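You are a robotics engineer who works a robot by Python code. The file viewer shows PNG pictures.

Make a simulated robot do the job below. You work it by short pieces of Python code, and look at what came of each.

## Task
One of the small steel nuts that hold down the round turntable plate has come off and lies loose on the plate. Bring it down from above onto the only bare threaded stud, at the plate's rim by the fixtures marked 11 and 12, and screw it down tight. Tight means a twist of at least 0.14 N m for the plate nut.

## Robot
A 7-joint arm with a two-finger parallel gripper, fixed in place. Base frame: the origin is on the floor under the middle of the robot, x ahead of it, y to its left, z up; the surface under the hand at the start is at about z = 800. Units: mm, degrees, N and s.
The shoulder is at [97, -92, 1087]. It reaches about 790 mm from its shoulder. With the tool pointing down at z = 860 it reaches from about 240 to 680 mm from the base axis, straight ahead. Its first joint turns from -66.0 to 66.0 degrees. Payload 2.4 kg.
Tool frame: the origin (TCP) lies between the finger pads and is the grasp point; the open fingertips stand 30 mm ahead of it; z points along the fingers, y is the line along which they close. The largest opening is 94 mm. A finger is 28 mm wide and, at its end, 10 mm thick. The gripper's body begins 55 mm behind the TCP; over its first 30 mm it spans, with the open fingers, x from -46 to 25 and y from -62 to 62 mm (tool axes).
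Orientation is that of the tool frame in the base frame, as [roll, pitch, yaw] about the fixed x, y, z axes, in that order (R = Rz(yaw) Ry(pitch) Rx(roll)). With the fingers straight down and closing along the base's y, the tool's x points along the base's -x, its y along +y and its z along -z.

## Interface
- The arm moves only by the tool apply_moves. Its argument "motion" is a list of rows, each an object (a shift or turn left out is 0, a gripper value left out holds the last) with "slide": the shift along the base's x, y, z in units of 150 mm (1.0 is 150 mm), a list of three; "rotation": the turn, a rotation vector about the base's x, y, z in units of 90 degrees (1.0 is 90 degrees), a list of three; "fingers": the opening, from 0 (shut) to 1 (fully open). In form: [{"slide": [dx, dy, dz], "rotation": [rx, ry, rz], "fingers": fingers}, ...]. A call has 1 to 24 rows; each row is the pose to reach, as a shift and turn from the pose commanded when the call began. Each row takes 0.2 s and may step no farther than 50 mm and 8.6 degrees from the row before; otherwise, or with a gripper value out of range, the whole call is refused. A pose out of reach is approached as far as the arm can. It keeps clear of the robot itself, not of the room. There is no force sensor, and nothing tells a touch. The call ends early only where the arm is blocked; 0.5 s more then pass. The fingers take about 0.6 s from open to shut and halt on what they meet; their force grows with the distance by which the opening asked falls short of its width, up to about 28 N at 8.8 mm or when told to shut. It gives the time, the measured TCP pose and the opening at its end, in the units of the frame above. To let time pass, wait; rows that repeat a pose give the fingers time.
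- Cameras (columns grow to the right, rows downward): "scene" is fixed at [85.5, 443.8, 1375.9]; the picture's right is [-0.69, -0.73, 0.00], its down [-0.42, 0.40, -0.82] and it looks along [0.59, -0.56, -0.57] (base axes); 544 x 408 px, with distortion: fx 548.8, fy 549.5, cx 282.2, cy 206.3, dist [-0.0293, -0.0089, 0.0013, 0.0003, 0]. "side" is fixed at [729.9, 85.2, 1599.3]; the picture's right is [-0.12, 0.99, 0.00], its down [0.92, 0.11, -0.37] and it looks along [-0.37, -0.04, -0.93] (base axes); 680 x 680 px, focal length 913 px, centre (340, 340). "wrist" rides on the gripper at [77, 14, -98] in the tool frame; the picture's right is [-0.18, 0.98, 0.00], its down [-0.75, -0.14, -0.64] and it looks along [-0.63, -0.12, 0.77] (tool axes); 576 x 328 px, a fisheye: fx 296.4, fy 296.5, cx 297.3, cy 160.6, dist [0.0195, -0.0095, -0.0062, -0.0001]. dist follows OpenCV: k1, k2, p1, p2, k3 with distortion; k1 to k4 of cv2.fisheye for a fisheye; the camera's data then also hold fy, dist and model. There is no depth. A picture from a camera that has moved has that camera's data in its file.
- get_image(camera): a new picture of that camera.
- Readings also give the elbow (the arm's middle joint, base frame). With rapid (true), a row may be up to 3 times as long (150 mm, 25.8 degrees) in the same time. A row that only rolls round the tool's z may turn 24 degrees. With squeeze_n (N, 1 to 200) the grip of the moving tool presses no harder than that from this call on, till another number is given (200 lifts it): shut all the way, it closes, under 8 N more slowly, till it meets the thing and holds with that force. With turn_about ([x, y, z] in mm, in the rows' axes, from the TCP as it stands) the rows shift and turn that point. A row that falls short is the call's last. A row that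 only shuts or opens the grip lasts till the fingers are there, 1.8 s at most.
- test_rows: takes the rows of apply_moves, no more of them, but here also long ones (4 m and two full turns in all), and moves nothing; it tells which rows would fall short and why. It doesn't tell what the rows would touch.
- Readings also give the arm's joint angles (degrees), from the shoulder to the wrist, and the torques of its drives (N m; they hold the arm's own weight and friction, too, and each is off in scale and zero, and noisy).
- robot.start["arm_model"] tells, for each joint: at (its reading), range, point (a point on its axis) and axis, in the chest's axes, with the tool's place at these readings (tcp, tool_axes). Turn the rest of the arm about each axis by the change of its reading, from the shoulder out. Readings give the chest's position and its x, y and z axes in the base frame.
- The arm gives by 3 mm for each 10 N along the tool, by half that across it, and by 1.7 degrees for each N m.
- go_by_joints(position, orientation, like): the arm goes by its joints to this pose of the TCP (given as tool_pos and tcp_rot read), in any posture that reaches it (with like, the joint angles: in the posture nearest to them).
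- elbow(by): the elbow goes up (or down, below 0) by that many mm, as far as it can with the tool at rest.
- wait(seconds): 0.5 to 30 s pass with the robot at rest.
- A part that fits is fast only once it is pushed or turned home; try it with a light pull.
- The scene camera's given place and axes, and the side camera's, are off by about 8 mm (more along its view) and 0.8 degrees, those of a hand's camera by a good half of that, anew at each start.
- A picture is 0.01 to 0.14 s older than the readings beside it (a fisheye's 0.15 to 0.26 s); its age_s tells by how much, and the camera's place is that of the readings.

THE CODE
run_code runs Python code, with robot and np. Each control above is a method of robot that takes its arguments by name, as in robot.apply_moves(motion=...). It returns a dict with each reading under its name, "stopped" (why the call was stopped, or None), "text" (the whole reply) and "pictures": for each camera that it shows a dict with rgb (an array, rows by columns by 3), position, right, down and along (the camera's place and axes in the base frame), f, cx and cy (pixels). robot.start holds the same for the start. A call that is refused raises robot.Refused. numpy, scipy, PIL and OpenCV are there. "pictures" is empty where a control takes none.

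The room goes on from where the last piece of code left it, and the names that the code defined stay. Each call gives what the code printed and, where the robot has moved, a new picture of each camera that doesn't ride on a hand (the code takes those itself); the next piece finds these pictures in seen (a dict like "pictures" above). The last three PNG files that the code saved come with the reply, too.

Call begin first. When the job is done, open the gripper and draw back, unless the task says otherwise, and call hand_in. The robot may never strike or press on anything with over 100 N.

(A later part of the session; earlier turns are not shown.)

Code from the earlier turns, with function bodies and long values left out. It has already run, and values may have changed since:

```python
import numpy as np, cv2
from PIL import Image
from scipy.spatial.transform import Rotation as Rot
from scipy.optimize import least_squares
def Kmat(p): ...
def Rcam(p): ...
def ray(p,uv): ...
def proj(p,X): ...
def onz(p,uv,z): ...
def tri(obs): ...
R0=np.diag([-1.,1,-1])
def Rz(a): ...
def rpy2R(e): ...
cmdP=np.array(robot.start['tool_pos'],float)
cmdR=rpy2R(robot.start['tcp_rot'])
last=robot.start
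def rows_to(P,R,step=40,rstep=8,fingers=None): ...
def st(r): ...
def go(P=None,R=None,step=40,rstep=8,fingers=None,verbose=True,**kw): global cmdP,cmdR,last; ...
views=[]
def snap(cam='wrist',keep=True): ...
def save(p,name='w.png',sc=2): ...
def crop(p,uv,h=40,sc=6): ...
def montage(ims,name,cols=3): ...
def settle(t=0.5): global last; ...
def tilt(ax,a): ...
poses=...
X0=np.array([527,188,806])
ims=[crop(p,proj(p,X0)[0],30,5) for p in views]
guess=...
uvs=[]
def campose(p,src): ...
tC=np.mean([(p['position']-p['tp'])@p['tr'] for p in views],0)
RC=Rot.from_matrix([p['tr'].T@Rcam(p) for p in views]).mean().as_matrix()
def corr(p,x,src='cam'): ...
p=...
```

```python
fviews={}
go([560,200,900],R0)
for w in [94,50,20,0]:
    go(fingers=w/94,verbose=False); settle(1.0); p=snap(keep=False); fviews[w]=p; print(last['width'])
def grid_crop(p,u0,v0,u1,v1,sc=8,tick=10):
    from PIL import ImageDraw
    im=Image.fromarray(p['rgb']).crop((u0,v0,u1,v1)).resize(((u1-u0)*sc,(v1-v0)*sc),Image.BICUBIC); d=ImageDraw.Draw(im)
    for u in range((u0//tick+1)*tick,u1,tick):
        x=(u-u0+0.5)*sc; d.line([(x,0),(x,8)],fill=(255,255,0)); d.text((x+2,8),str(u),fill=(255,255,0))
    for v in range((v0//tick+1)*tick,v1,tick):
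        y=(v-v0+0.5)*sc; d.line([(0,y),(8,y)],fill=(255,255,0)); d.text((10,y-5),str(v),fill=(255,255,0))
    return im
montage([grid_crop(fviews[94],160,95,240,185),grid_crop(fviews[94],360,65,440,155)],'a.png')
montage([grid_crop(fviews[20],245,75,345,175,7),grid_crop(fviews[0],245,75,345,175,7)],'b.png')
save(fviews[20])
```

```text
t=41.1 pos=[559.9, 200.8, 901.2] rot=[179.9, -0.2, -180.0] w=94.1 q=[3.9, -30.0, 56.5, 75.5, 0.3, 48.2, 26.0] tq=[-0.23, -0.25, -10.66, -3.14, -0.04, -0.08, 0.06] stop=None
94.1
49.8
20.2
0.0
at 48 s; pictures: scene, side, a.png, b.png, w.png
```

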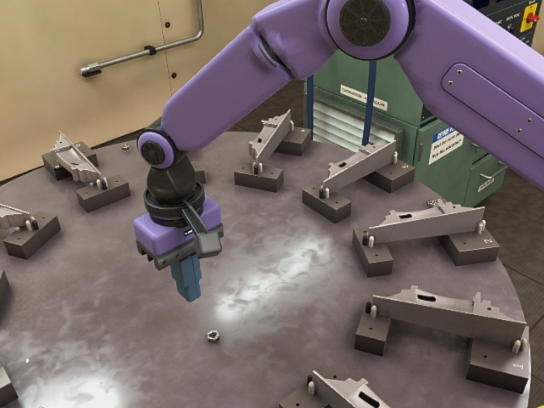

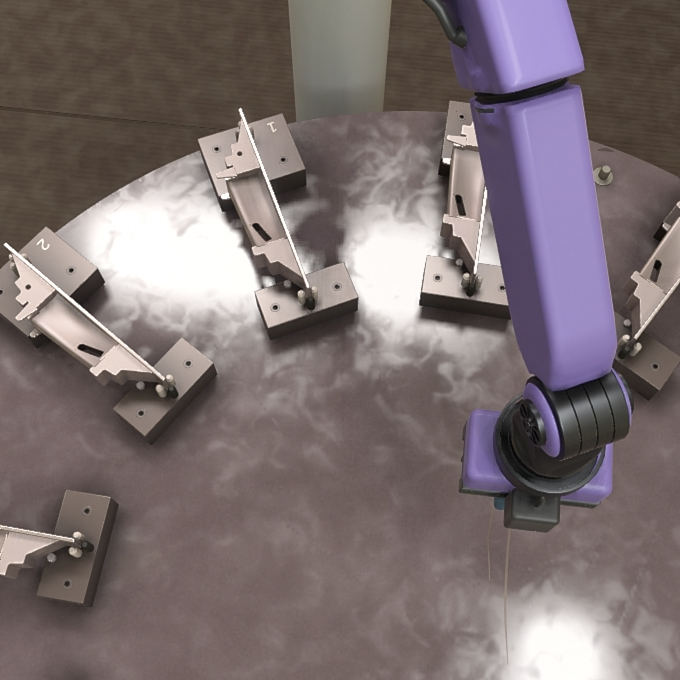

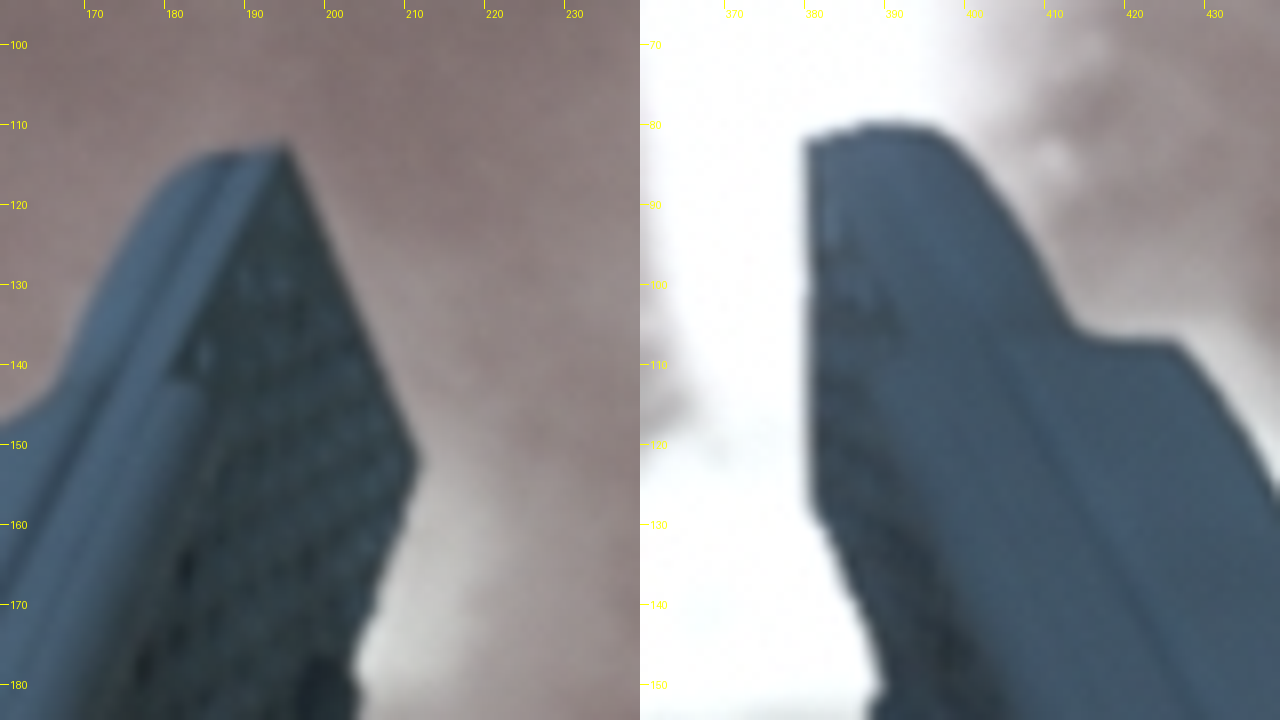

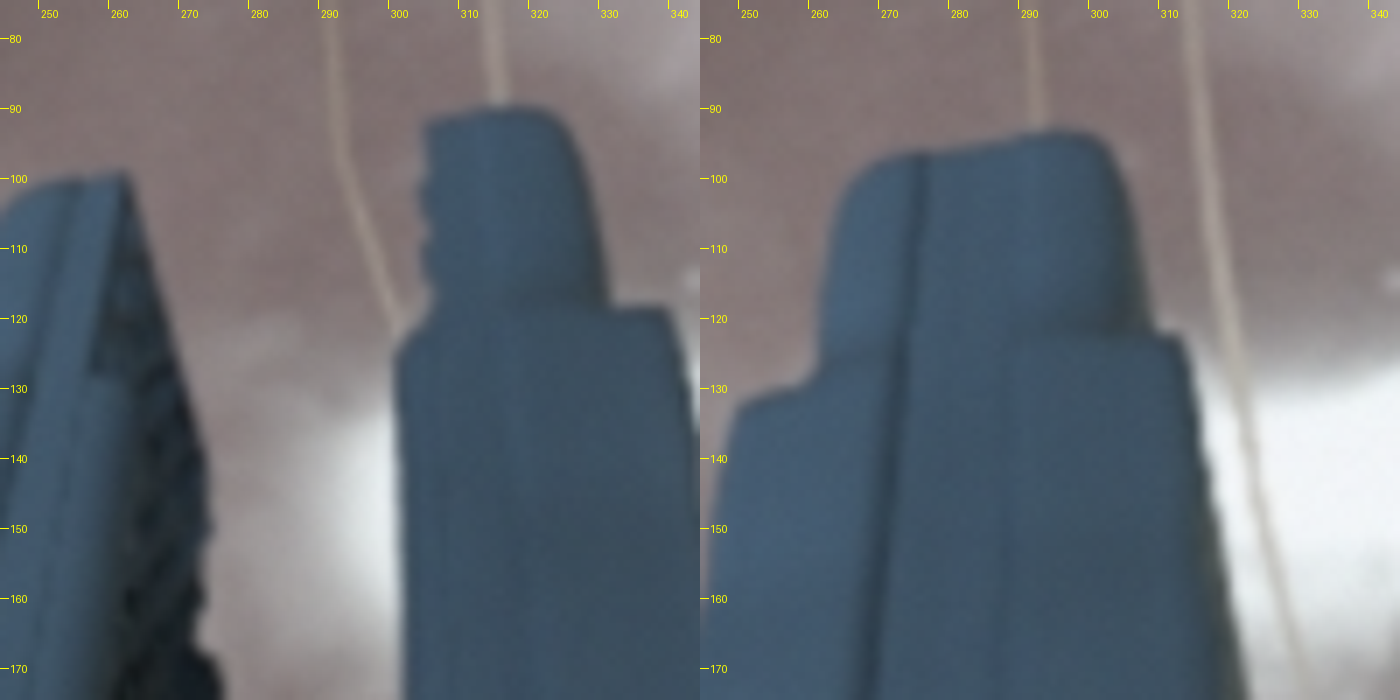

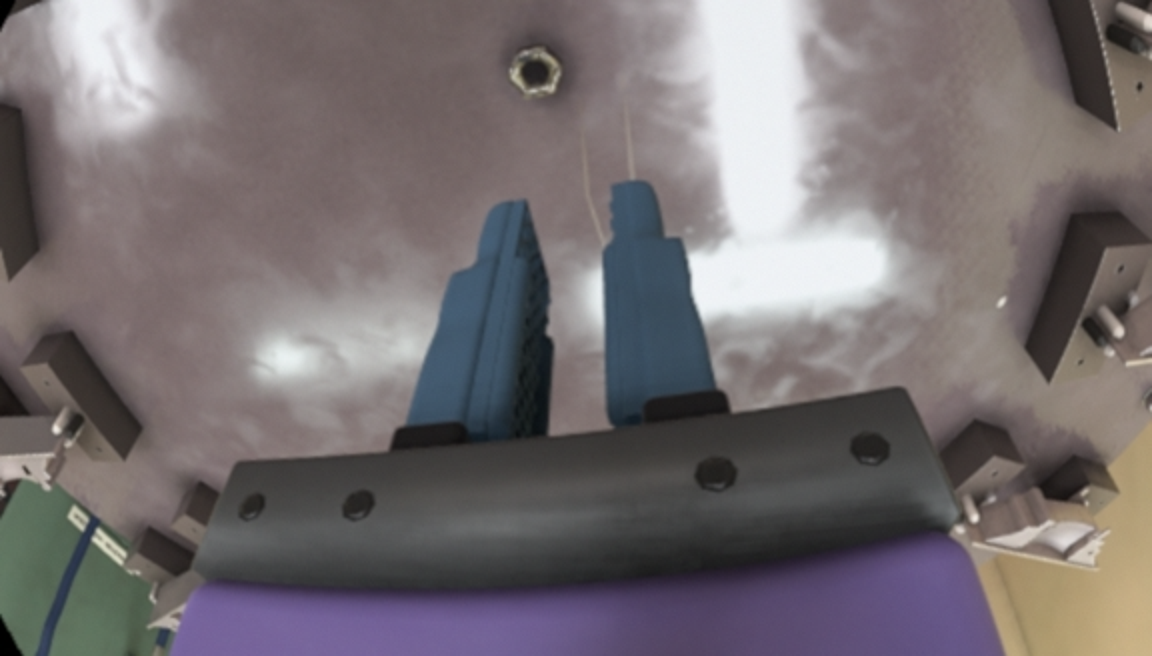

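```python
base=views[0]
def camT(x):  # camera in tool frame
    q={k:base[k] for k in ['f','fy','cx','cy','dist','model']}
    q['position']=tC+x[:3]; R2=RC@Rot.from_rotvec(x[3:6],degrees=True).as_matrix(); q['right'],q['down'],q['along']=R2.T; return q
def bestpose(p,wc=0.6):
    o,R=campose(p,'cam'); Rt=R@RC.T; Pc=o-Rt@tC
    P=wc*p['cmdP']+(1-wc)/2*(Pc+p['tp']); Rm=Rot.from_matrix([Rt,p['tr']]).mean().as_matrix()
    return P,Rm
def camW(p,x=None,wc=0.6):
    x=XC if x is None else x
    P,R=bestpose(p,wc); q=camT(x); Rc=R@Rcam(q); q['position']=P+R@q['position']; q['right'],q['down'],q['along']=Rc.T; q['rgb']=p['rgb']; return q
fobs=[((1,-47.05),(195.3,112.3)),((-1,-47.05),(212.3,152.3)),((1,47.05),(380,82)),((-1,47.05),(380.5,128)),((1,-10.1),(263,99)),((1,10.1),(305,92))]
def f(x):
    r=np.concatenate([proj(camW(p,x),x[6:9])[0]-uv for p,uv in zip(views,uvs)])/0.6
    rf=np.concatenate([proj(camT(x),[s*x[9],y+np.sign(y)*x[11],x[10]])[0]-uv for (s,y),uv in fobs])/0.4
    return np.r_[r,rf,x[:3]/4,x[3:6]/0.5,(x[10]-30)/0.7,x[11]/0.5]
s=least_squares(f,np.r_[np.zeros(6),X0,14,30,0]); XC=s.x[:6].copy(); NUT=s.x[6:9].copy()
print(s.x,'sd',np.sqrt(np.diag(np.linalg.inv(s.jac.T@s.jac))))
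print((s.fun[:36]*0.6).reshape(-1,2).T, s.fun[36:48]*0.4)
def ortho(q,C,h=20,sc=12,ex=np.array([0,1.,0]),ey=np.array([1.,0,0])):
    # image right = +y, image down = +x (like the side camera)
    g=(np.arange(2*h*sc)+0.5)/sc-h; A,B=np.meshgrid(g,g)
    X=np.array(C)+A.reshape(-1,1)*ex+B.reshape(-1,1)*ey
    uv=proj(q,X).reshape(2*h*sc,2*h*sc,2).astype(np.float32)
    return cv2.remap(q['rgb'],uv[...,0],uv[...,1],cv2.INTER_CUBIC)
os_=[ortho(camW(p),NUT+[0,0,4],15,10) for p in views]
montage([Image.fromarray(o) for o in os_]+[Image.fromarray(np.mean(os_,0).astype(np.uint8))],'c.png',5)
```

```text
[  1.89   2.34  -2.98   0.11   0.67  -0.15 530.26 189.81 808.06  13.68
  29.22   0.41] sd [0.69 0.52 0.71 0.25 0.17 0.1  0.13 0.12 0.59 0.12 0.51 0.14]
[[-0.29 -0.06  0.47 -0.1   0.28  0.29  0.65 -0.07  0.06 -0.88  0.5   0.88
  -0.81  0.07  0.17  0.09 -0.45 -0.34]
 [-0.51 -0.24  1.69 -0.    0.11  0.07  0.28  0.04 -0.69 -0.62  1.09 -0.28
  -0.68  0.51  0.16 -1.15 -0.02  0.58]] [-0.03 -0.05  0.07  0.27 -0.38 -0.21  0.17 -0.36  0.01  0.1   0.03  0.09]
at 48 s; pictures: c.png
```

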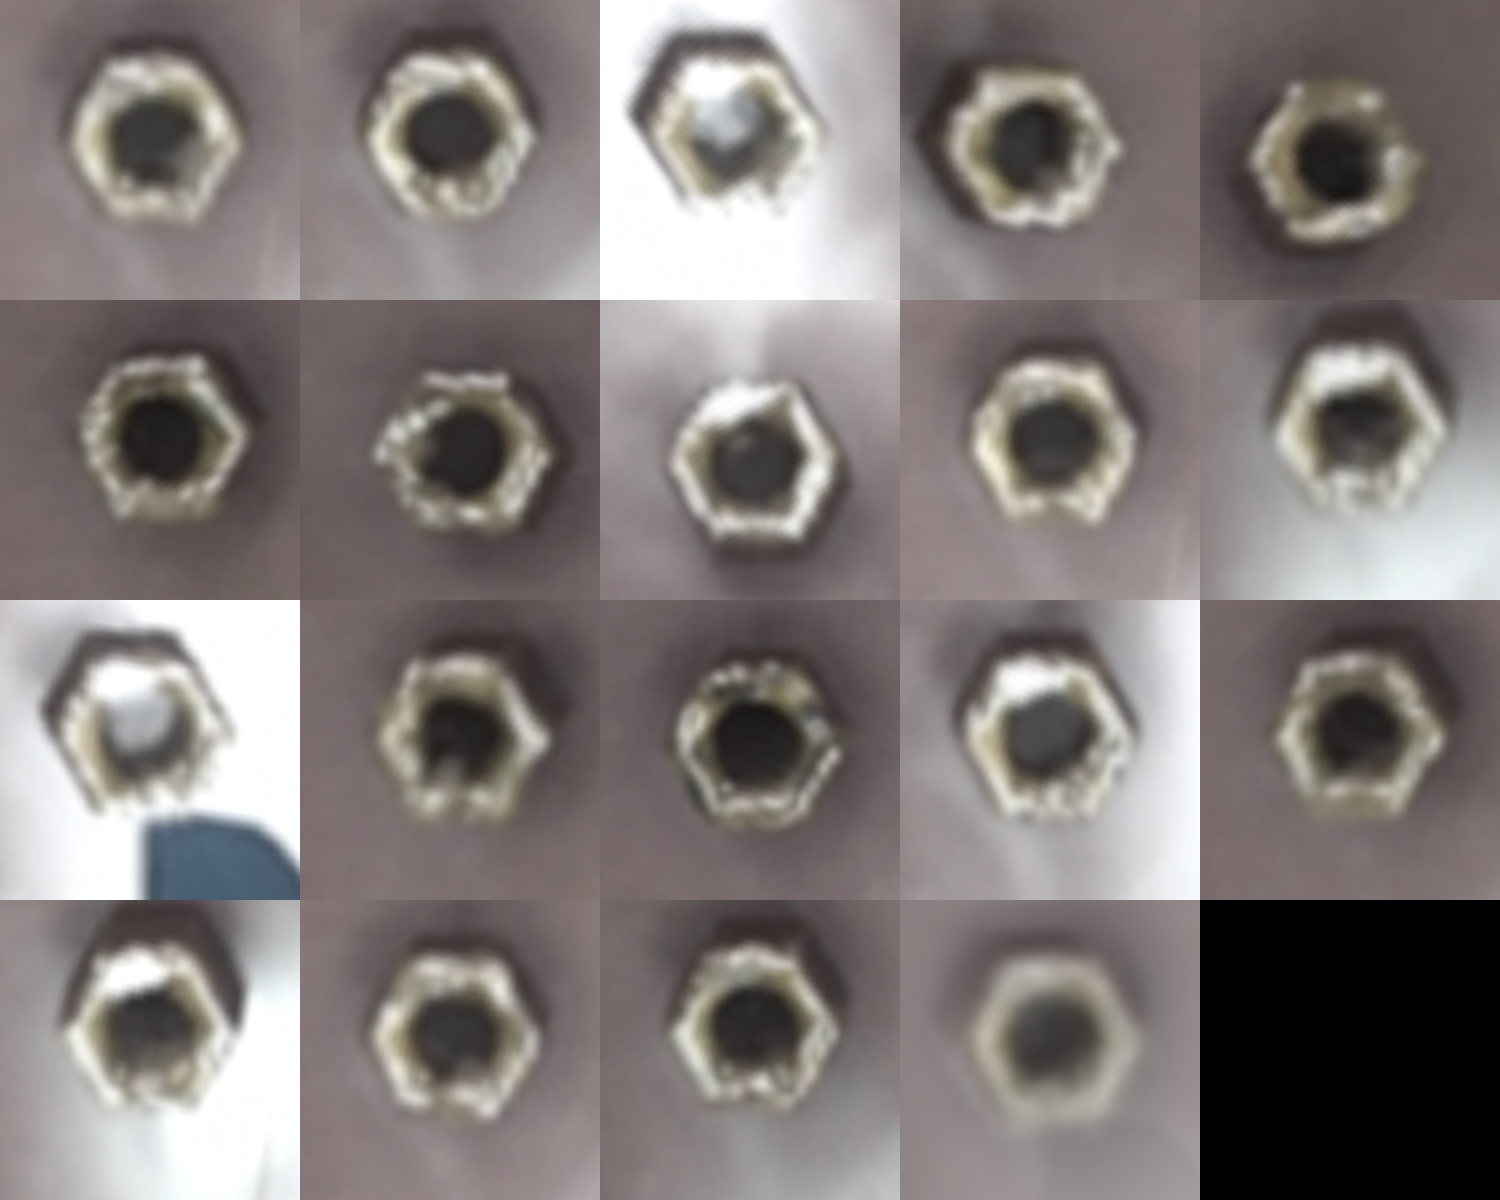

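```python
go([560,200,1000],R0,fingers=1,verbose=False)
rows,*_=rows_to([208,290,1000],R0); print(robot.test_rows(motion=rows)['text'])
go([380,280,1000],R0,verbose=False)
r=go([208,290,1000],R0); print(r['text']); settle(); sv=[snap()]; save(sv[0],'a.png')
r=go([208,290,950],R0); settle(); sv.append(snap()); save(sv[1],'b.png')
```

```text
every row is in reach
t=51.7 pos=[206.8, 290.5, 1001.0] rot=[179.8, 0.1, -180.0] w=94.1 q=[-15.3, -58.1, 11.8, 132.0, -0.1, 36.0, 73.4] tq=[0.4, 0.0, -5.05, -3.17, 0.08, 0.05, -0.03] stop=None
clock: 51.7
tool_pos: [206.8, 290.5, 1001.0]
tcp_rot: [179.8, 0.1, -180.0]
width: 94.1
joint angles: [-15.3, -58.1, 11.8, 132.0, -0.1, 36.0, 73.4]
joint torques: [0.4, 0.0, -5.05, -3.17, 0.08, 0.05, -0.03]
elbow: [153.6, 119.6, 1398.8]
joints allow a turn about the tool's z of: [100.0, -240.0]
chest position: [0.2, 0.3, 1119.5]
chest axes: [[1.0, 0.0, 0.0], [0.0, 1.0, 0.0], [0.0, 0.0, 1.0]]
t=53.0 pos=[205.3, 289.7, 949.4] rot=[179.8, 0.0, -180.0] w=94.1 q=[-11.6, -62.4, 22.3, 132.5, 0.2, 25.1, 73.9] tq=[-0.06, -0.07, -6.55, -2.21, 0.06, -0.01, 0.0] stop=None
at 53 s; pictures: scene, side, a.png, b.png
```

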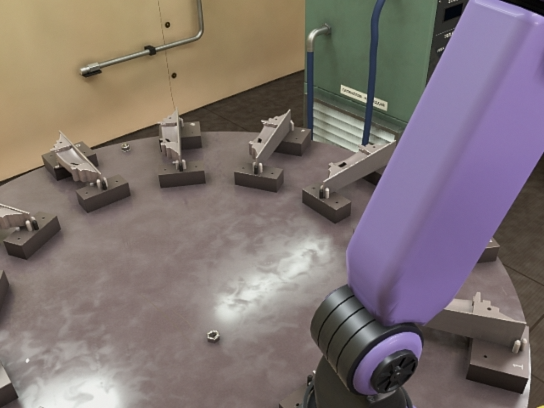

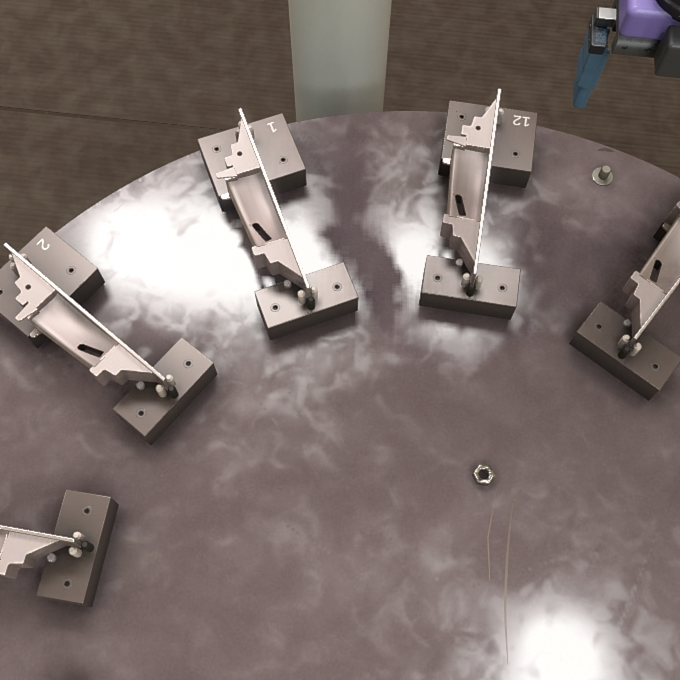

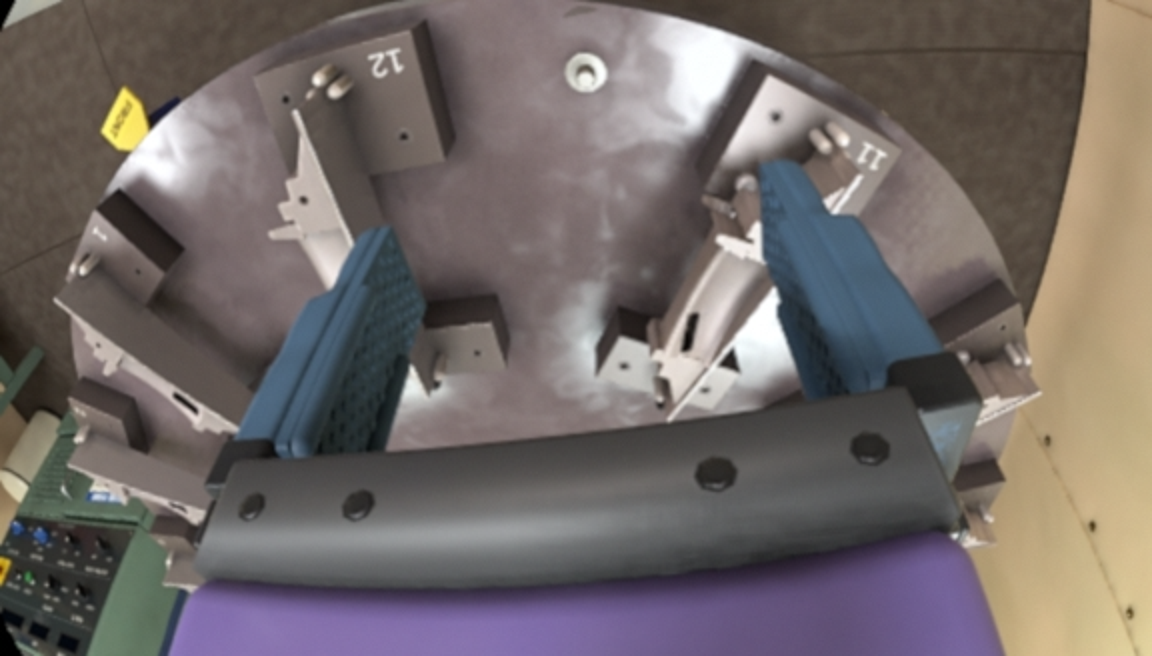

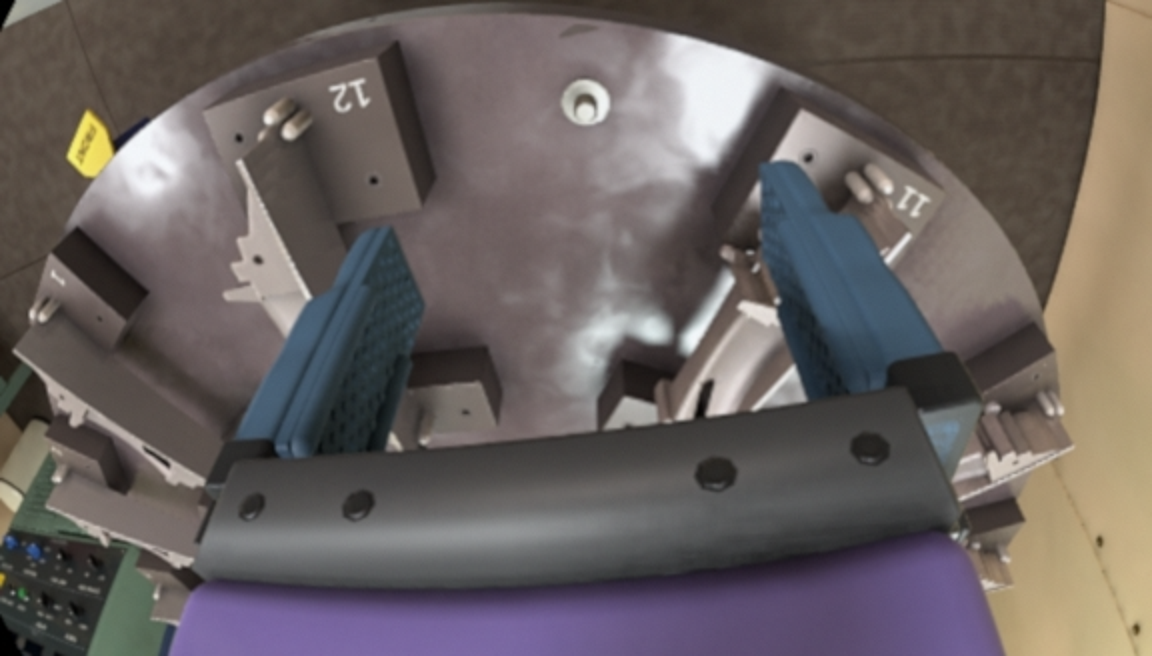

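```python
A,B=camW(sv[0]),camW(sv[1])
h=lambda u,v:(u/2-0.25,v/2-0.25)
for n,a,b in [('fin12',(293,110),(237,162)),('fin11',(864,175),(910,234)),('blk12',(444,160),(421,208)),('blk12b',(411,28),(376,58)),('blk11',(768,73),(802,110)),('lug11',(718,240),(739,305)),('lug11b',(704,199),(722,251)),('washer',(586,73),(585.5,102)),('studtop',(586,75),(586,109)),('hole12',(404,136),(374,180))]:
    X,e=tri([(A,h(*a)),(B,h(*b))]); print(n,X,np.array(e).ravel(),'dist',np.hypot(*(X[:2]-[208,290])))
```

```text
fin12 [175.64 176.14 881.76] [ 0.24  0.28 -0.29 -0.33] dist 118.36964274548693
fin11 [253.13 409.14 874.44] [-0.29  0.24  0.34 -0.27] dist 127.39664291360076
blk12 [231.68 216.32 834.86] [ 0.11  0.05 -0.13 -0.06] dist 77.3873079328676
blk12b [162.49 224.71 848.19] [ 0.28  0.32 -0.34 -0.39] dist 79.58469147270277
blk11 [211.88 373.81 843.2 ] [-0.13  0.12  0.15 -0.14] dist 83.90280869906888
lug11 [282.1  340.92 867.24] [-0.11  0.04  0.13 -0.04] dist 89.9132215150864
lug11b [278.5  340.26 832.74] [-0.01  0.    0.01 -0.  ] dist 86.5796057893347
washer [214.43 290.35 792.41] [-0.09 -0.    0.1   0.  ] dist 6.442636972496205
studtop [205.35 292.24 828.61] [ 0.02 -0.   -0.03  0.  ] dist 3.466150198938156
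hole12 [215.34 199.41 832.25] [ 0.04  0.03 -0.05 -0.03] dist 90.88404549773165
at 53 s; pictures: none, as the robot has not moved
```

```python
yaw=0.0
def goy(P=None,y=None,**kw):
    """go with tool vertical; yaw y (deg, ccw from above, relative to R0), unwrapped"""
    global yaw
    P=cmdP.copy() if P is None else np.array(P,float); y=yaw if y is None else y
    n=int(max(1,np.ceil(abs(y-yaw)/170))); P0=cmdP.copy(); y0=yaw
    for i in range(1,n+1):
        r=go(P0+(P-P0)*i/n,Rz(y0+(y-y0)*i/n)@R0,**kw); yaw=y0+(y-y0)*i/n
        if r['stopped']: break
    return r
goy([208,290,900],0,fingers=45/94)
for y in [0,-80,-40,45,90,135,180,225]:
    goy([208,290,875],y); settle(); sv.append(snap())
ims=[crop(p,proj(camW(p),[208,290,808])[0],30,6) for p in sv[2:]]
montage(ims,'c.png',4); save(sv[-1])
for p in sv[2:]: print(np.round(proj(camW(p),[208,290,808])[0]))
```

```text
t=54.4 pos=[208.9, 291.2, 901.2] rot=[180.0, -0.1, -179.9] w=44.6 q=[-11.6, -62.1, 32.6, 132.4, 0.4, 15.0, 73.4] tq=[0.22, -0.02, -6.71, -1.42, -0.01, -0.01, 0.03] stop=None
t=55.1 pos=[207.3, 290.8, 875.5] rot=[179.9, -0.1, -179.9] w=44.6 q=[-11.7, -62.1, 37.9, 131.6, 0.5, 10.5, 73.3] tq=[0.28, 0.08, -7.03, -1.03, 0.05, 0.06, -0.03] stop=None
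t=57.9 pos=[208.2, 289.9, 875.1] rot=[-179.8, -0.1, 100.1] w=44.6 q=[-18.2, -53.7, 37.2, 134.8, 1.4, 8.0, 150.5] tq=[-0.35, 0.24, -6.81, -1.0, 0.0, -0.13, 0.06] stop=None
t=59.7 pos=[208.2, 290.2, 875.0] rot=[-179.8, -0.1, 140.1] w=44.6 q=[-14.8, -58.2, 37.6, 133.2, 0.8, 9.2, 112.0] tq=[0.37, -0.26, -6.54, -1.57, 0.1, 0.04, -0.01] stop=None
t=62.7 pos=[208.0, 289.8, 875.2] rot=[179.9, -0.1, -134.7] w=44.6 q=[-8.9, -65.5, 38.3, 130.4, 0.4, 11.3, 28.8] tq=[0.31, -0.17, -6.92, -1.66, 0.03, 0.03, -0.03] stop=None
t=64.8 pos=[208.0, 290.0, 875.2] rot=[179.9, 0.0, -89.9] w=44.6 q=[-6.4, -68.5, 38.7, 129.1, 0.5, 12.2, -15.7] tq=[0.27, -0.26, -6.94, -1.59, 0.05, 0.0, -0.03] stop=None
t=66.9 pos=[208.1, 289.8, 875.1] rot=[179.8, 0.1, -44.9] w=44.6 q=[-4.1, -71.0, 39.1, 127.9, 0.4, 13.2, -60.4] tq=[0.44, -0.28, -6.89, -1.7, 0.0, 0.0, -0.03] stop=None
t=68.9 pos=[208.1, 289.7, 875.1] rot=[179.7, 0.0, 0.0] w=44.6 q=[-2.4, -73.1, 39.4, 127.0, -0.3, 13.9, -104.2] tq=[0.27, -0.12, -7.06, -1.72, 0.01, 0.0, -0.01] stop=None
t=70.9 pos=[208.1, 289.6, 875.1] rot=[-179.9, 0.0, 45.4] w=44.6 q=[1.3, -77.0, 39.9, 125.2, 0.8, 14.9, -150.3] tq=[0.21, 0.16, -7.63, -1.56, 0.1, -0.13, 0.0] stop=None
[290.  87.]
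[291.  88.]
[290.  87.]
[290.  87.]
[290.  87.]
[290.  87.]
[290.  87.]
[291.  87.]
at 71 s; pictures: scene, side, c.png, w.png
```

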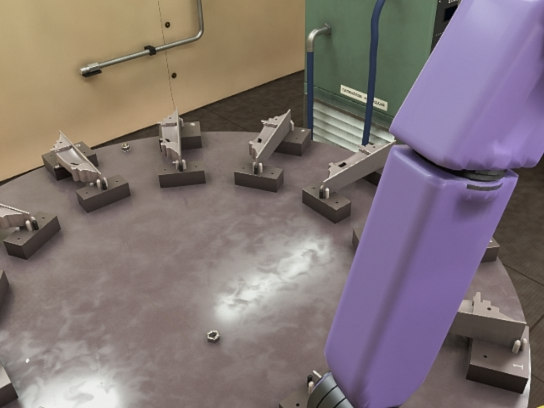

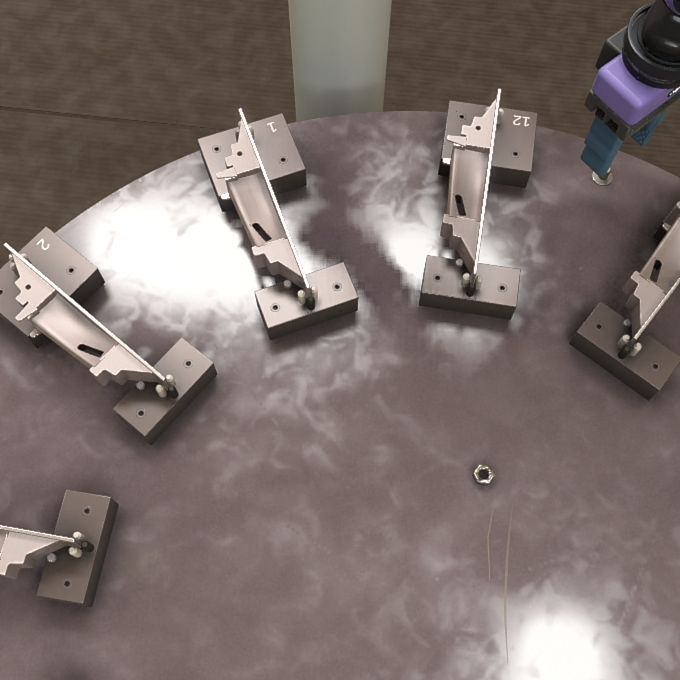

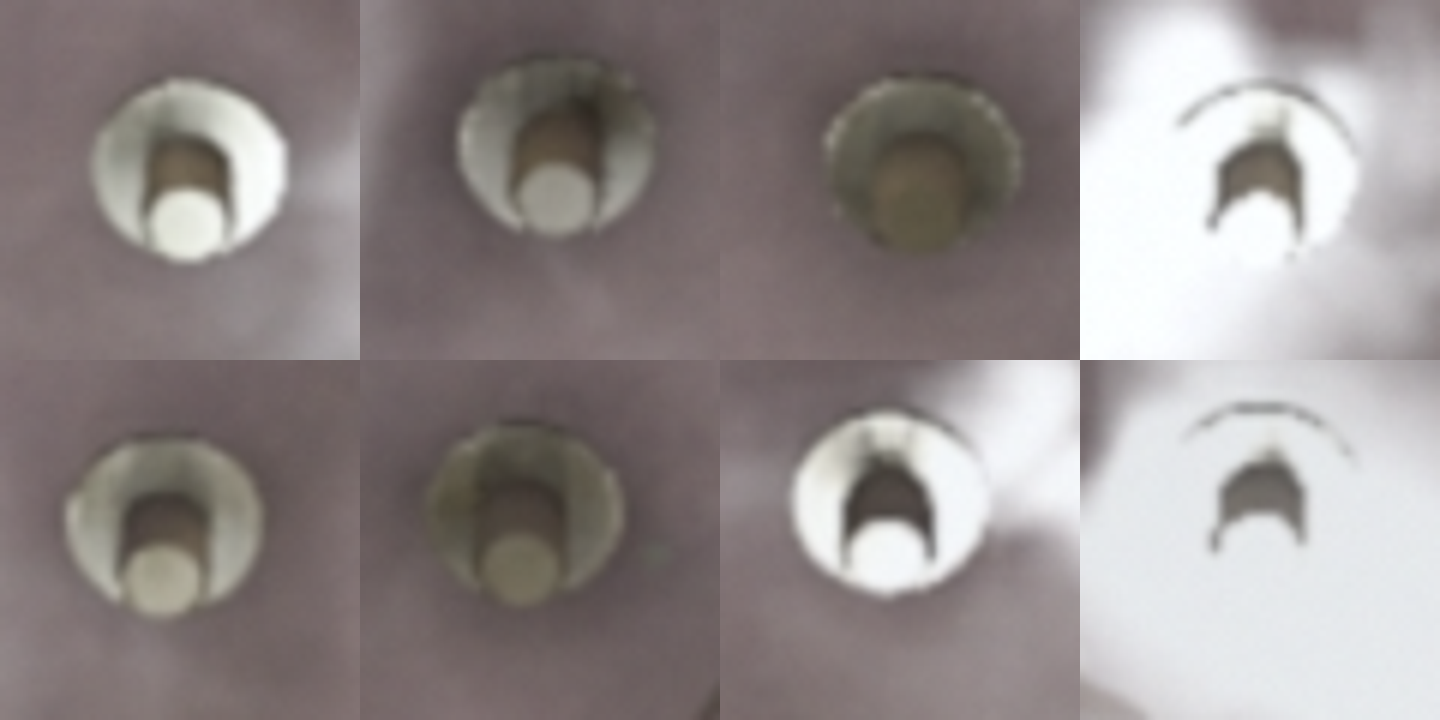

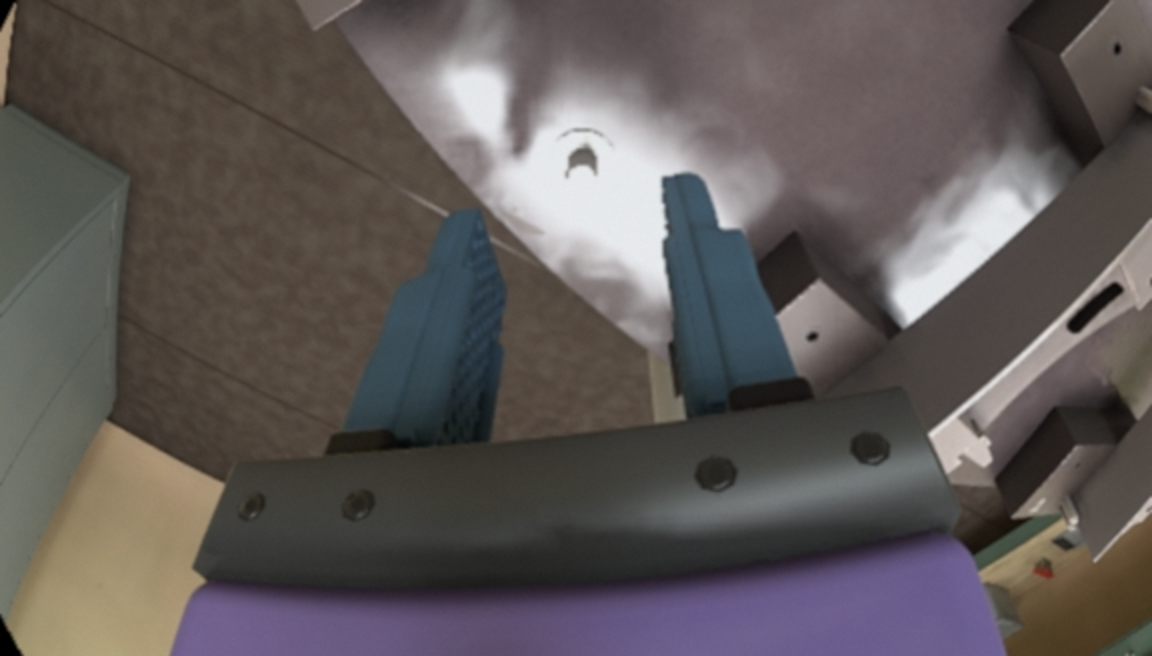

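```python
cs=[np.round(proj(camW(p),[208,290,808])[0]) for p in sv[2:]]
tops={0:(187,225),1:(555,200),2:(920,214),3:(1259,226),4:(161,582),5:(520,568),6:(888,557),7:(1259,547)}
wash={0:(189,168),1:(556,147),2:(922,163),4:(165,524),5:(524,511),6:(890,503)}
def tou(i,g): return np.array([(g[0]%360)/6-30+cs[i][0]-0.5,(g[1]%360)/6-30+cs[i][1]-0.5])
for wc in [0.6,1.0]:
    T,e=tri([(camW(sv[2+i],wc=wc),tou(i,g)) for i,g in tops.items()]); print('top',T,np.array(e).T)
    W,e=tri([(camW(sv[2+i],wc=wc),tou(i,g)) for i,g in wash.items()]); print('washer',W,np.array(e).T)
montage([Image.fromarray(ortho(camW(p),T,15,10)) for p in sv[2:]],'c.png',4)
for p in sv[2:]: print(p['tp']-p['cmdP'], bestpose(p,0)[0]-p['cmdP'])
```

```text
top [209.75 290.99 814.35] [[ 0.87  0.42  0.52 -0.02  1.09  0.37  0.09  0.72]
 [-0.28 -0.17  0.31  0.3  -0.25 -0.03 -0.39  0.65]]
washer [209.78 290.77 801.25] [[ 0.38  0.4   0.09  0.7   0.29  0.43]
 [ 0.22  0.03  0.01  0.    0.17 -0.37]]
top [209.8  290.79 814.29] [[ 1.12  0.08  0.36 -0.13  0.72  0.25  0.12  0.6 ]
 [-0.04 -0.3   0.21  0.25 -0.34 -0.23 -0.19  0.74]]
washer [209.81 290.56 801.2 ] [[ 0.61  0.07 -0.07  0.36  0.19  0.47]
 [ 0.42 -0.07 -0.07 -0.08 -0.01 -0.16]]
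[-0.7  0.3  0.7] [-0.02  0.89  0.92]
[ 0.2 -0.1  0. ] [-0.61  0.55 -0.19]
[0.2 0.2 0. ] [-0.25  0.32 -0.3 ]
[ 0.  -0.2  0.2] [-0.26  0.2   0.58]
[0.  0.  0.2] [0.42 0.3  0.08]
[ 0.2 -0.2  0.1] [0.21 0.37 0.07]
[ 0.1 -0.3  0. ] [-0.36  0.5   0.36]
[ 0.2 -0.5  0.1] [-0.29  0.61  0.29]
at 71 s; pictures: c.png
```

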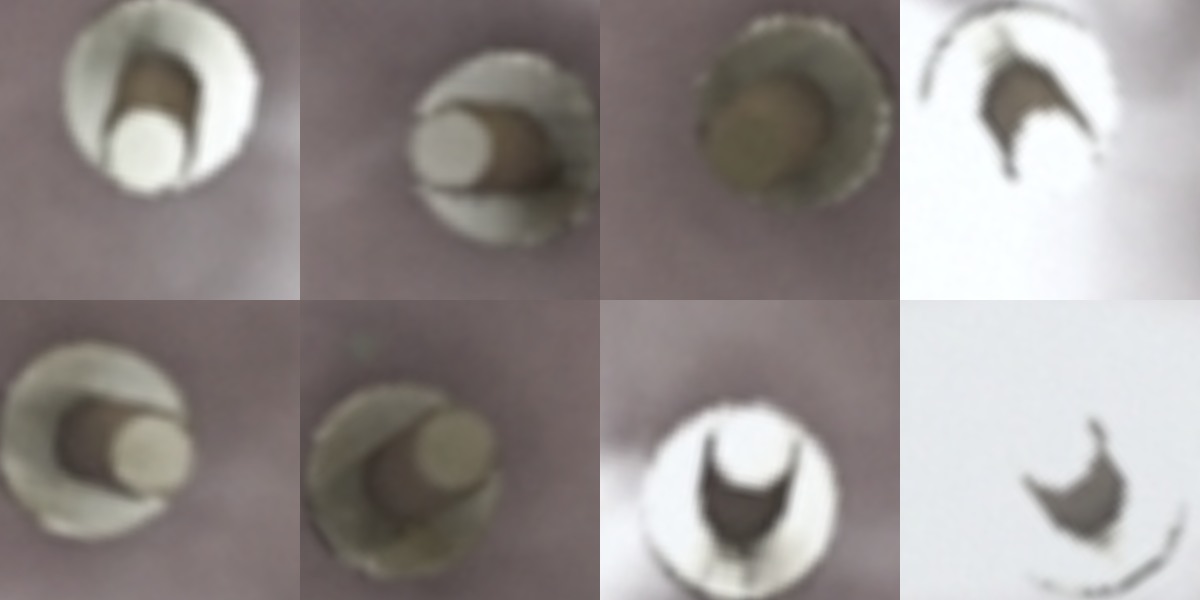

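```python
STUD=np.array([209.8,290.8,814.3]); WASH=801.3
goy([208,290,960],120,verbose=False)
goy([530.3,189.8,960],28.5,fingers=32/94)
goy([530.3,189.8,870]); goy([530.3,189.8,845],step=10); settle(); p=snap()
from PIL import ImageDraw
def overlay(p,pts3,frame='tool',box=(245,70,335,160),sc=8,colors=None):
    q=camT(XC) if frame=='tool' else camW(p)
    im=grid_crop(p,*box,sc); d=ImageDraw.Draw(im)
    for k,poly in enumerate(pts3):
        uv=proj(q,poly); xy=[((u-box[0]+0.5)*sc,(v-box[1]+0.5)*sc) for u,v in uv]
        d.line(xy,fill=(colors or [(255,0,0),(0,255,0),(0,200,255),(255,0,255)])[k%4],width=1)
    return im
def hexa(c,af=16,a0=0):
    a=np.radians(a0+60*np.arange(7)); r=af/np.sqrt(3); return np.array(c)+np.c_[r*np.cos(a),r*np.sin(a),0*a]
def circ(c,r):
    a=np.linspace(0,2*np.pi,37); return np.array(c)+np.c_[r*np.cos(a),r*np.sin(a),0*a]
overlay(p,[hexa([0,0,845-808.1]),hexa([0,0,845-799.7]),circ([0,0,845-808.1],5)]).save('a.png'); save(p)
```

```text
t=77.5 pos=[529.8, 190.4, 959.3] rot=[179.6, -0.2, -151.4] w=31.6 q=[2.5, -28.7, 43.9, 86.5, 0.4, 49.9, -2.7] tq=[0.05, -0.51, -9.85, -3.41, -0.05, -0.07, 0.06] stop=None
t=78.4 pos=[530.5, 189.0, 870.9] rot=[179.8, -0.2, -151.1] w=31.6 q=[4.8, -31.7, 56.0, 85.3, 0.3, 38.9, -2.3] tq=[-0.12, -0.07, -10.47, -2.75, 0.04, -0.09, 0.07] stop=None
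t=79.5 pos=[529.2, 190.3, 846.0] rot=[179.8, -0.2, -151.2] w=31.6 q=[4.5, -31.3, 59.5, 84.3, 0.4, 36.3, -2.3] tq=[0.12, -0.18, -9.92, -2.66, 0.01, -0.09, 0.01] stop=None
at 80 s; pictures: scene, side, a.png, w.png
```

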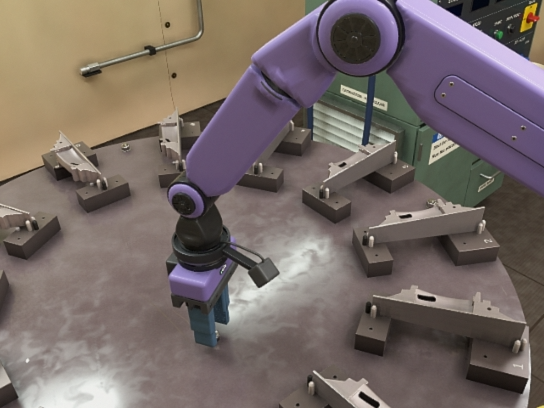

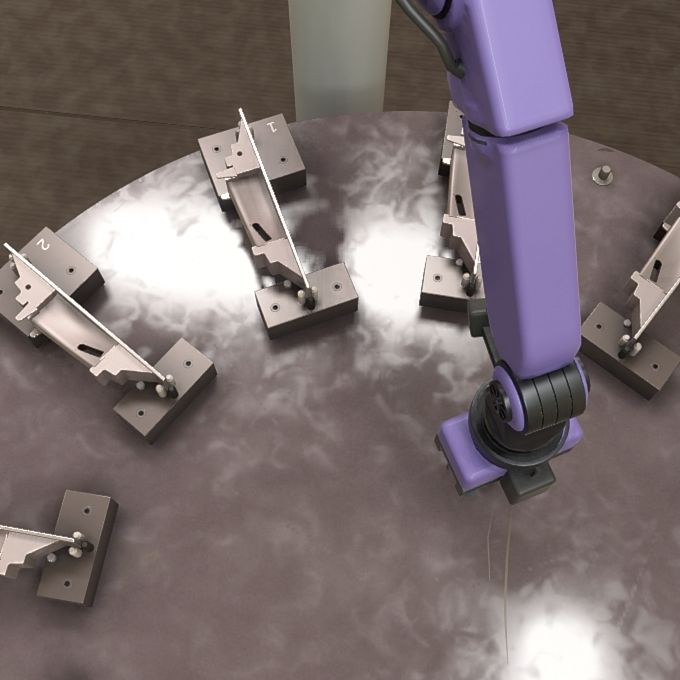

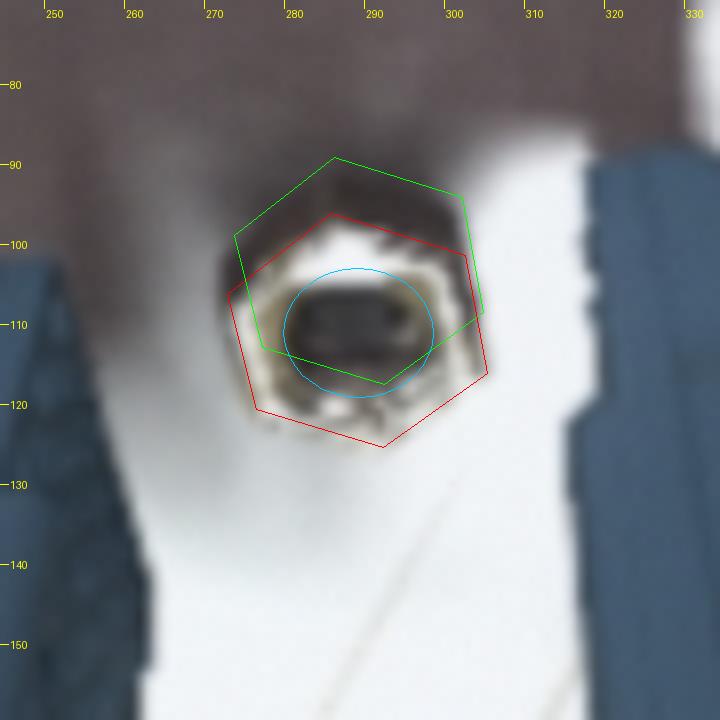

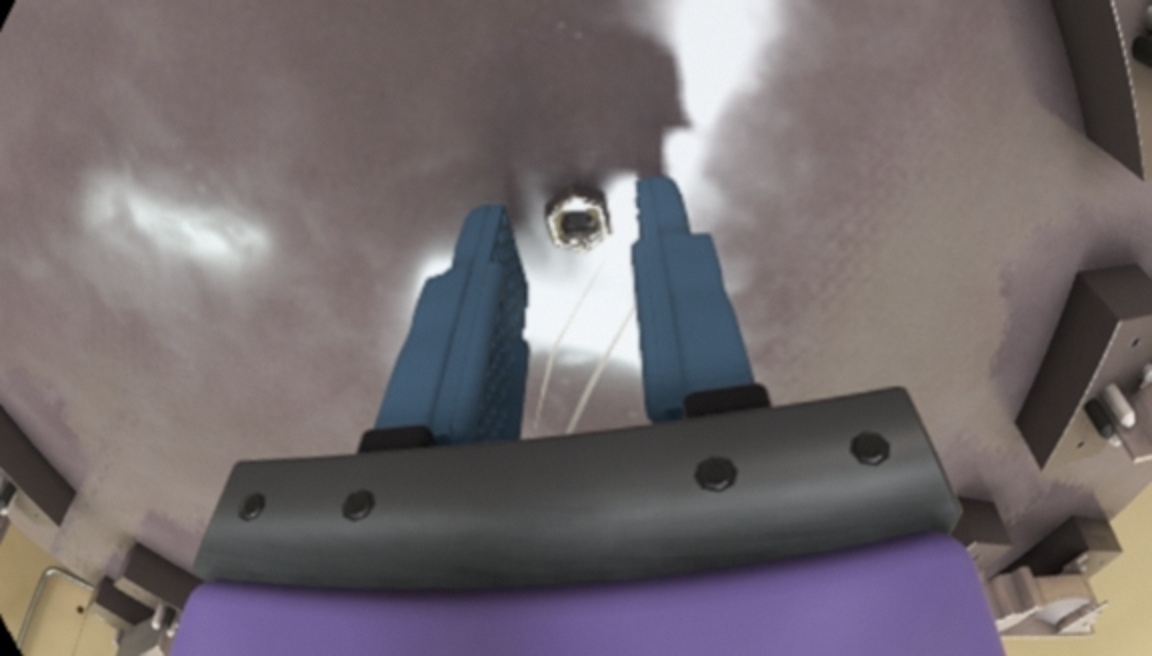

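```python
goy([530.3,189.8,831.3],step=4); settle(); print(st(last)); p=snap()
z=831.3
overlay(p,[hexa([0,0,z-808.1]),hexa([0,0,z-799.7]),circ([0,0,z-808.1],5)],box=(245,80,335,170)).save('a.png')
crop(snap('scene'),(213,330),40,8).save('b.png')
```

```text
t=81.0 pos=[530.2, 191.1, 831.0] rot=[179.8, -0.2, -151.2] w=31.6 q=[4.3, -30.9, 61.8, 83.3, 0.4, 35.0, -2.5] tq=[0.03, 0.25, -10.47, -2.98, 0.03, -0.09, -0.01] stop=None
t=81.5 pos=[530.2, 191.0, 831.1] rot=[179.8, -0.2, -151.2] w=31.6 q=[4.3, -31.0, 61.7, 83.4, 0.4, 35.0, -2.5] tq=[-0.04, -0.04, -10.27, -2.7, 0.01, -0.01, 0.03] stop=None
at 82 s; pictures: scene, side, a.png, b.png
```

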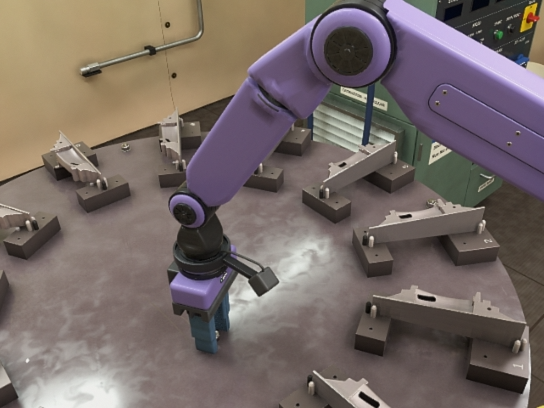

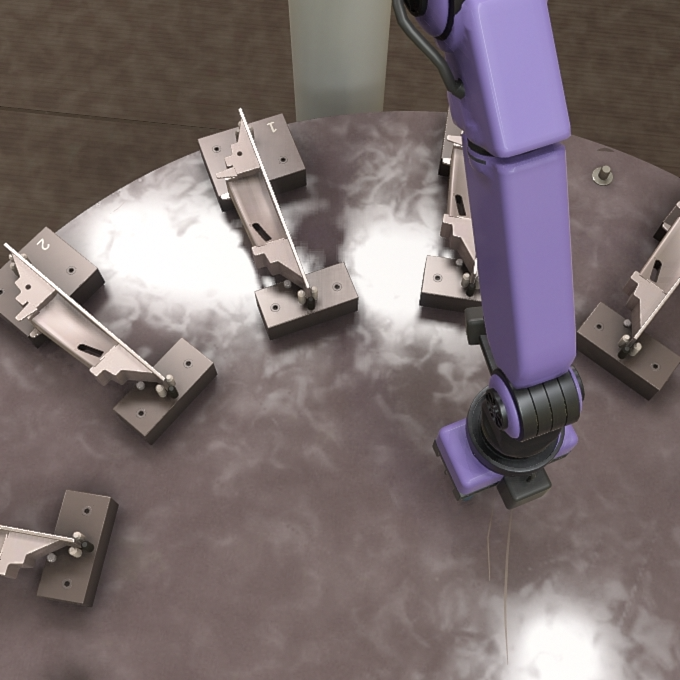

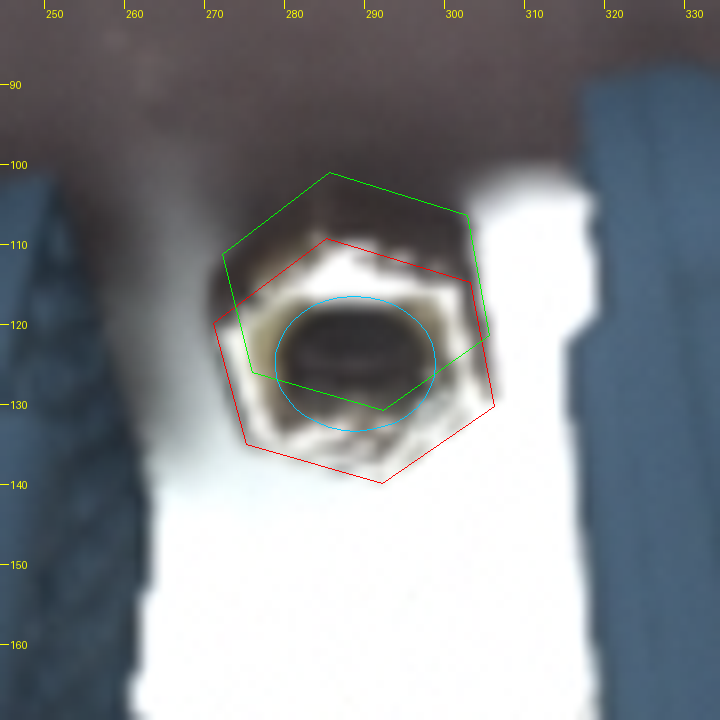

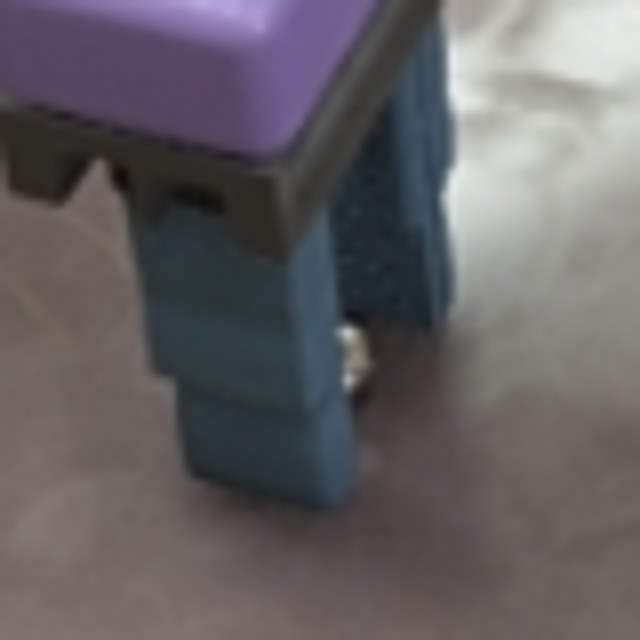

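```python
goy(fingers=20/94); goy(fingers=0,squeeze_n=7); settle(); print(st(last)); goy(fingers=0,squeeze_n=200); settle(); print(st(last)); p=snap()
a=overlay(p,[hexa([0,0,z-808.1]),hexa([0,0,z-799.7]),circ([0,0,z-808.1],5)],box=(245,80,335,170))
goy([530.3,189.8,870],step=10); settle(); p=snap(); pg=p
b=overlay(p,[hexa([0,0,z-808.1]),hexa([0,0,z-799.7]),circ([0,0,z-808.1],5)],box=(245,80,335,170))
montage([a,b],'a.png')
crop(snap('scene'),(213,310),40,8).save('b.png')
```

```text
t=82.3 pos=[530.2, 191.0, 831.1] rot=[179.8, -0.2, -151.2] w=19.7 q=[4.3, -31.0, 61.7, 83.4, 0.4, 35.0, -2.5] tq=[-0.11, 0.09, -10.2, -3.0, 0.03, 0.0, 0.01] stop=None
t=83.5 pos=[530.2, 191.0, 831.1] rot=[179.8, -0.2, -151.2] w=16.8 q=[4.3, -31.0, 61.7, 83.4, 0.4, 35.0, -2.5] tq=[0.05, 0.04, -10.15, -2.79, 0.01, -0.01, 0.0] stop=None
t=84.0 pos=[530.2, 191.0, 831.1] rot=[179.8, -0.2, -151.2] w=16.8 q=[4.3, -31.0, 61.7, 83.4, 0.4, 35.0, -2.5] tq=[-0.09, -0.05, -10.02, -2.89, 0.02, 0.04, 0.0] stop=None
t=84.7 pos=[530.2, 191.0, 831.1] rot=[179.8, -0.2, -151.2] w=16.4 q=[4.3, -31.0, 61.7, 83.4, 0.4, 35.0, -2.5] tq=[0.05, -0.05, -10.17, -2.83, 0.03, 0.0, 0.01] stop=None
t=85.2 pos=[530.2, 191.0, 831.1] rot=[179.8, -0.2, -151.2] w=16.3 q=[4.3, -31.0, 61.7, 83.4, 0.4, 35.0, -2.5] tq=[-0.12, 0.09, -10.19, -2.85, 0.01, -0.01, 0.03] stop=None
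t=86.5 pos=[528.6, 188.5, 869.8] rot=[179.8, -0.3, -151.2] w=16.3 q=[4.5, -31.2, 55.8, 85.7, 0.3, 38.7, -2.4] tq=[0.09, -0.49, -10.31, -2.97, 0.05, -0.1, -0.03] stop=None
at 87 s; pictures: scene, side, a.png, b.png
```

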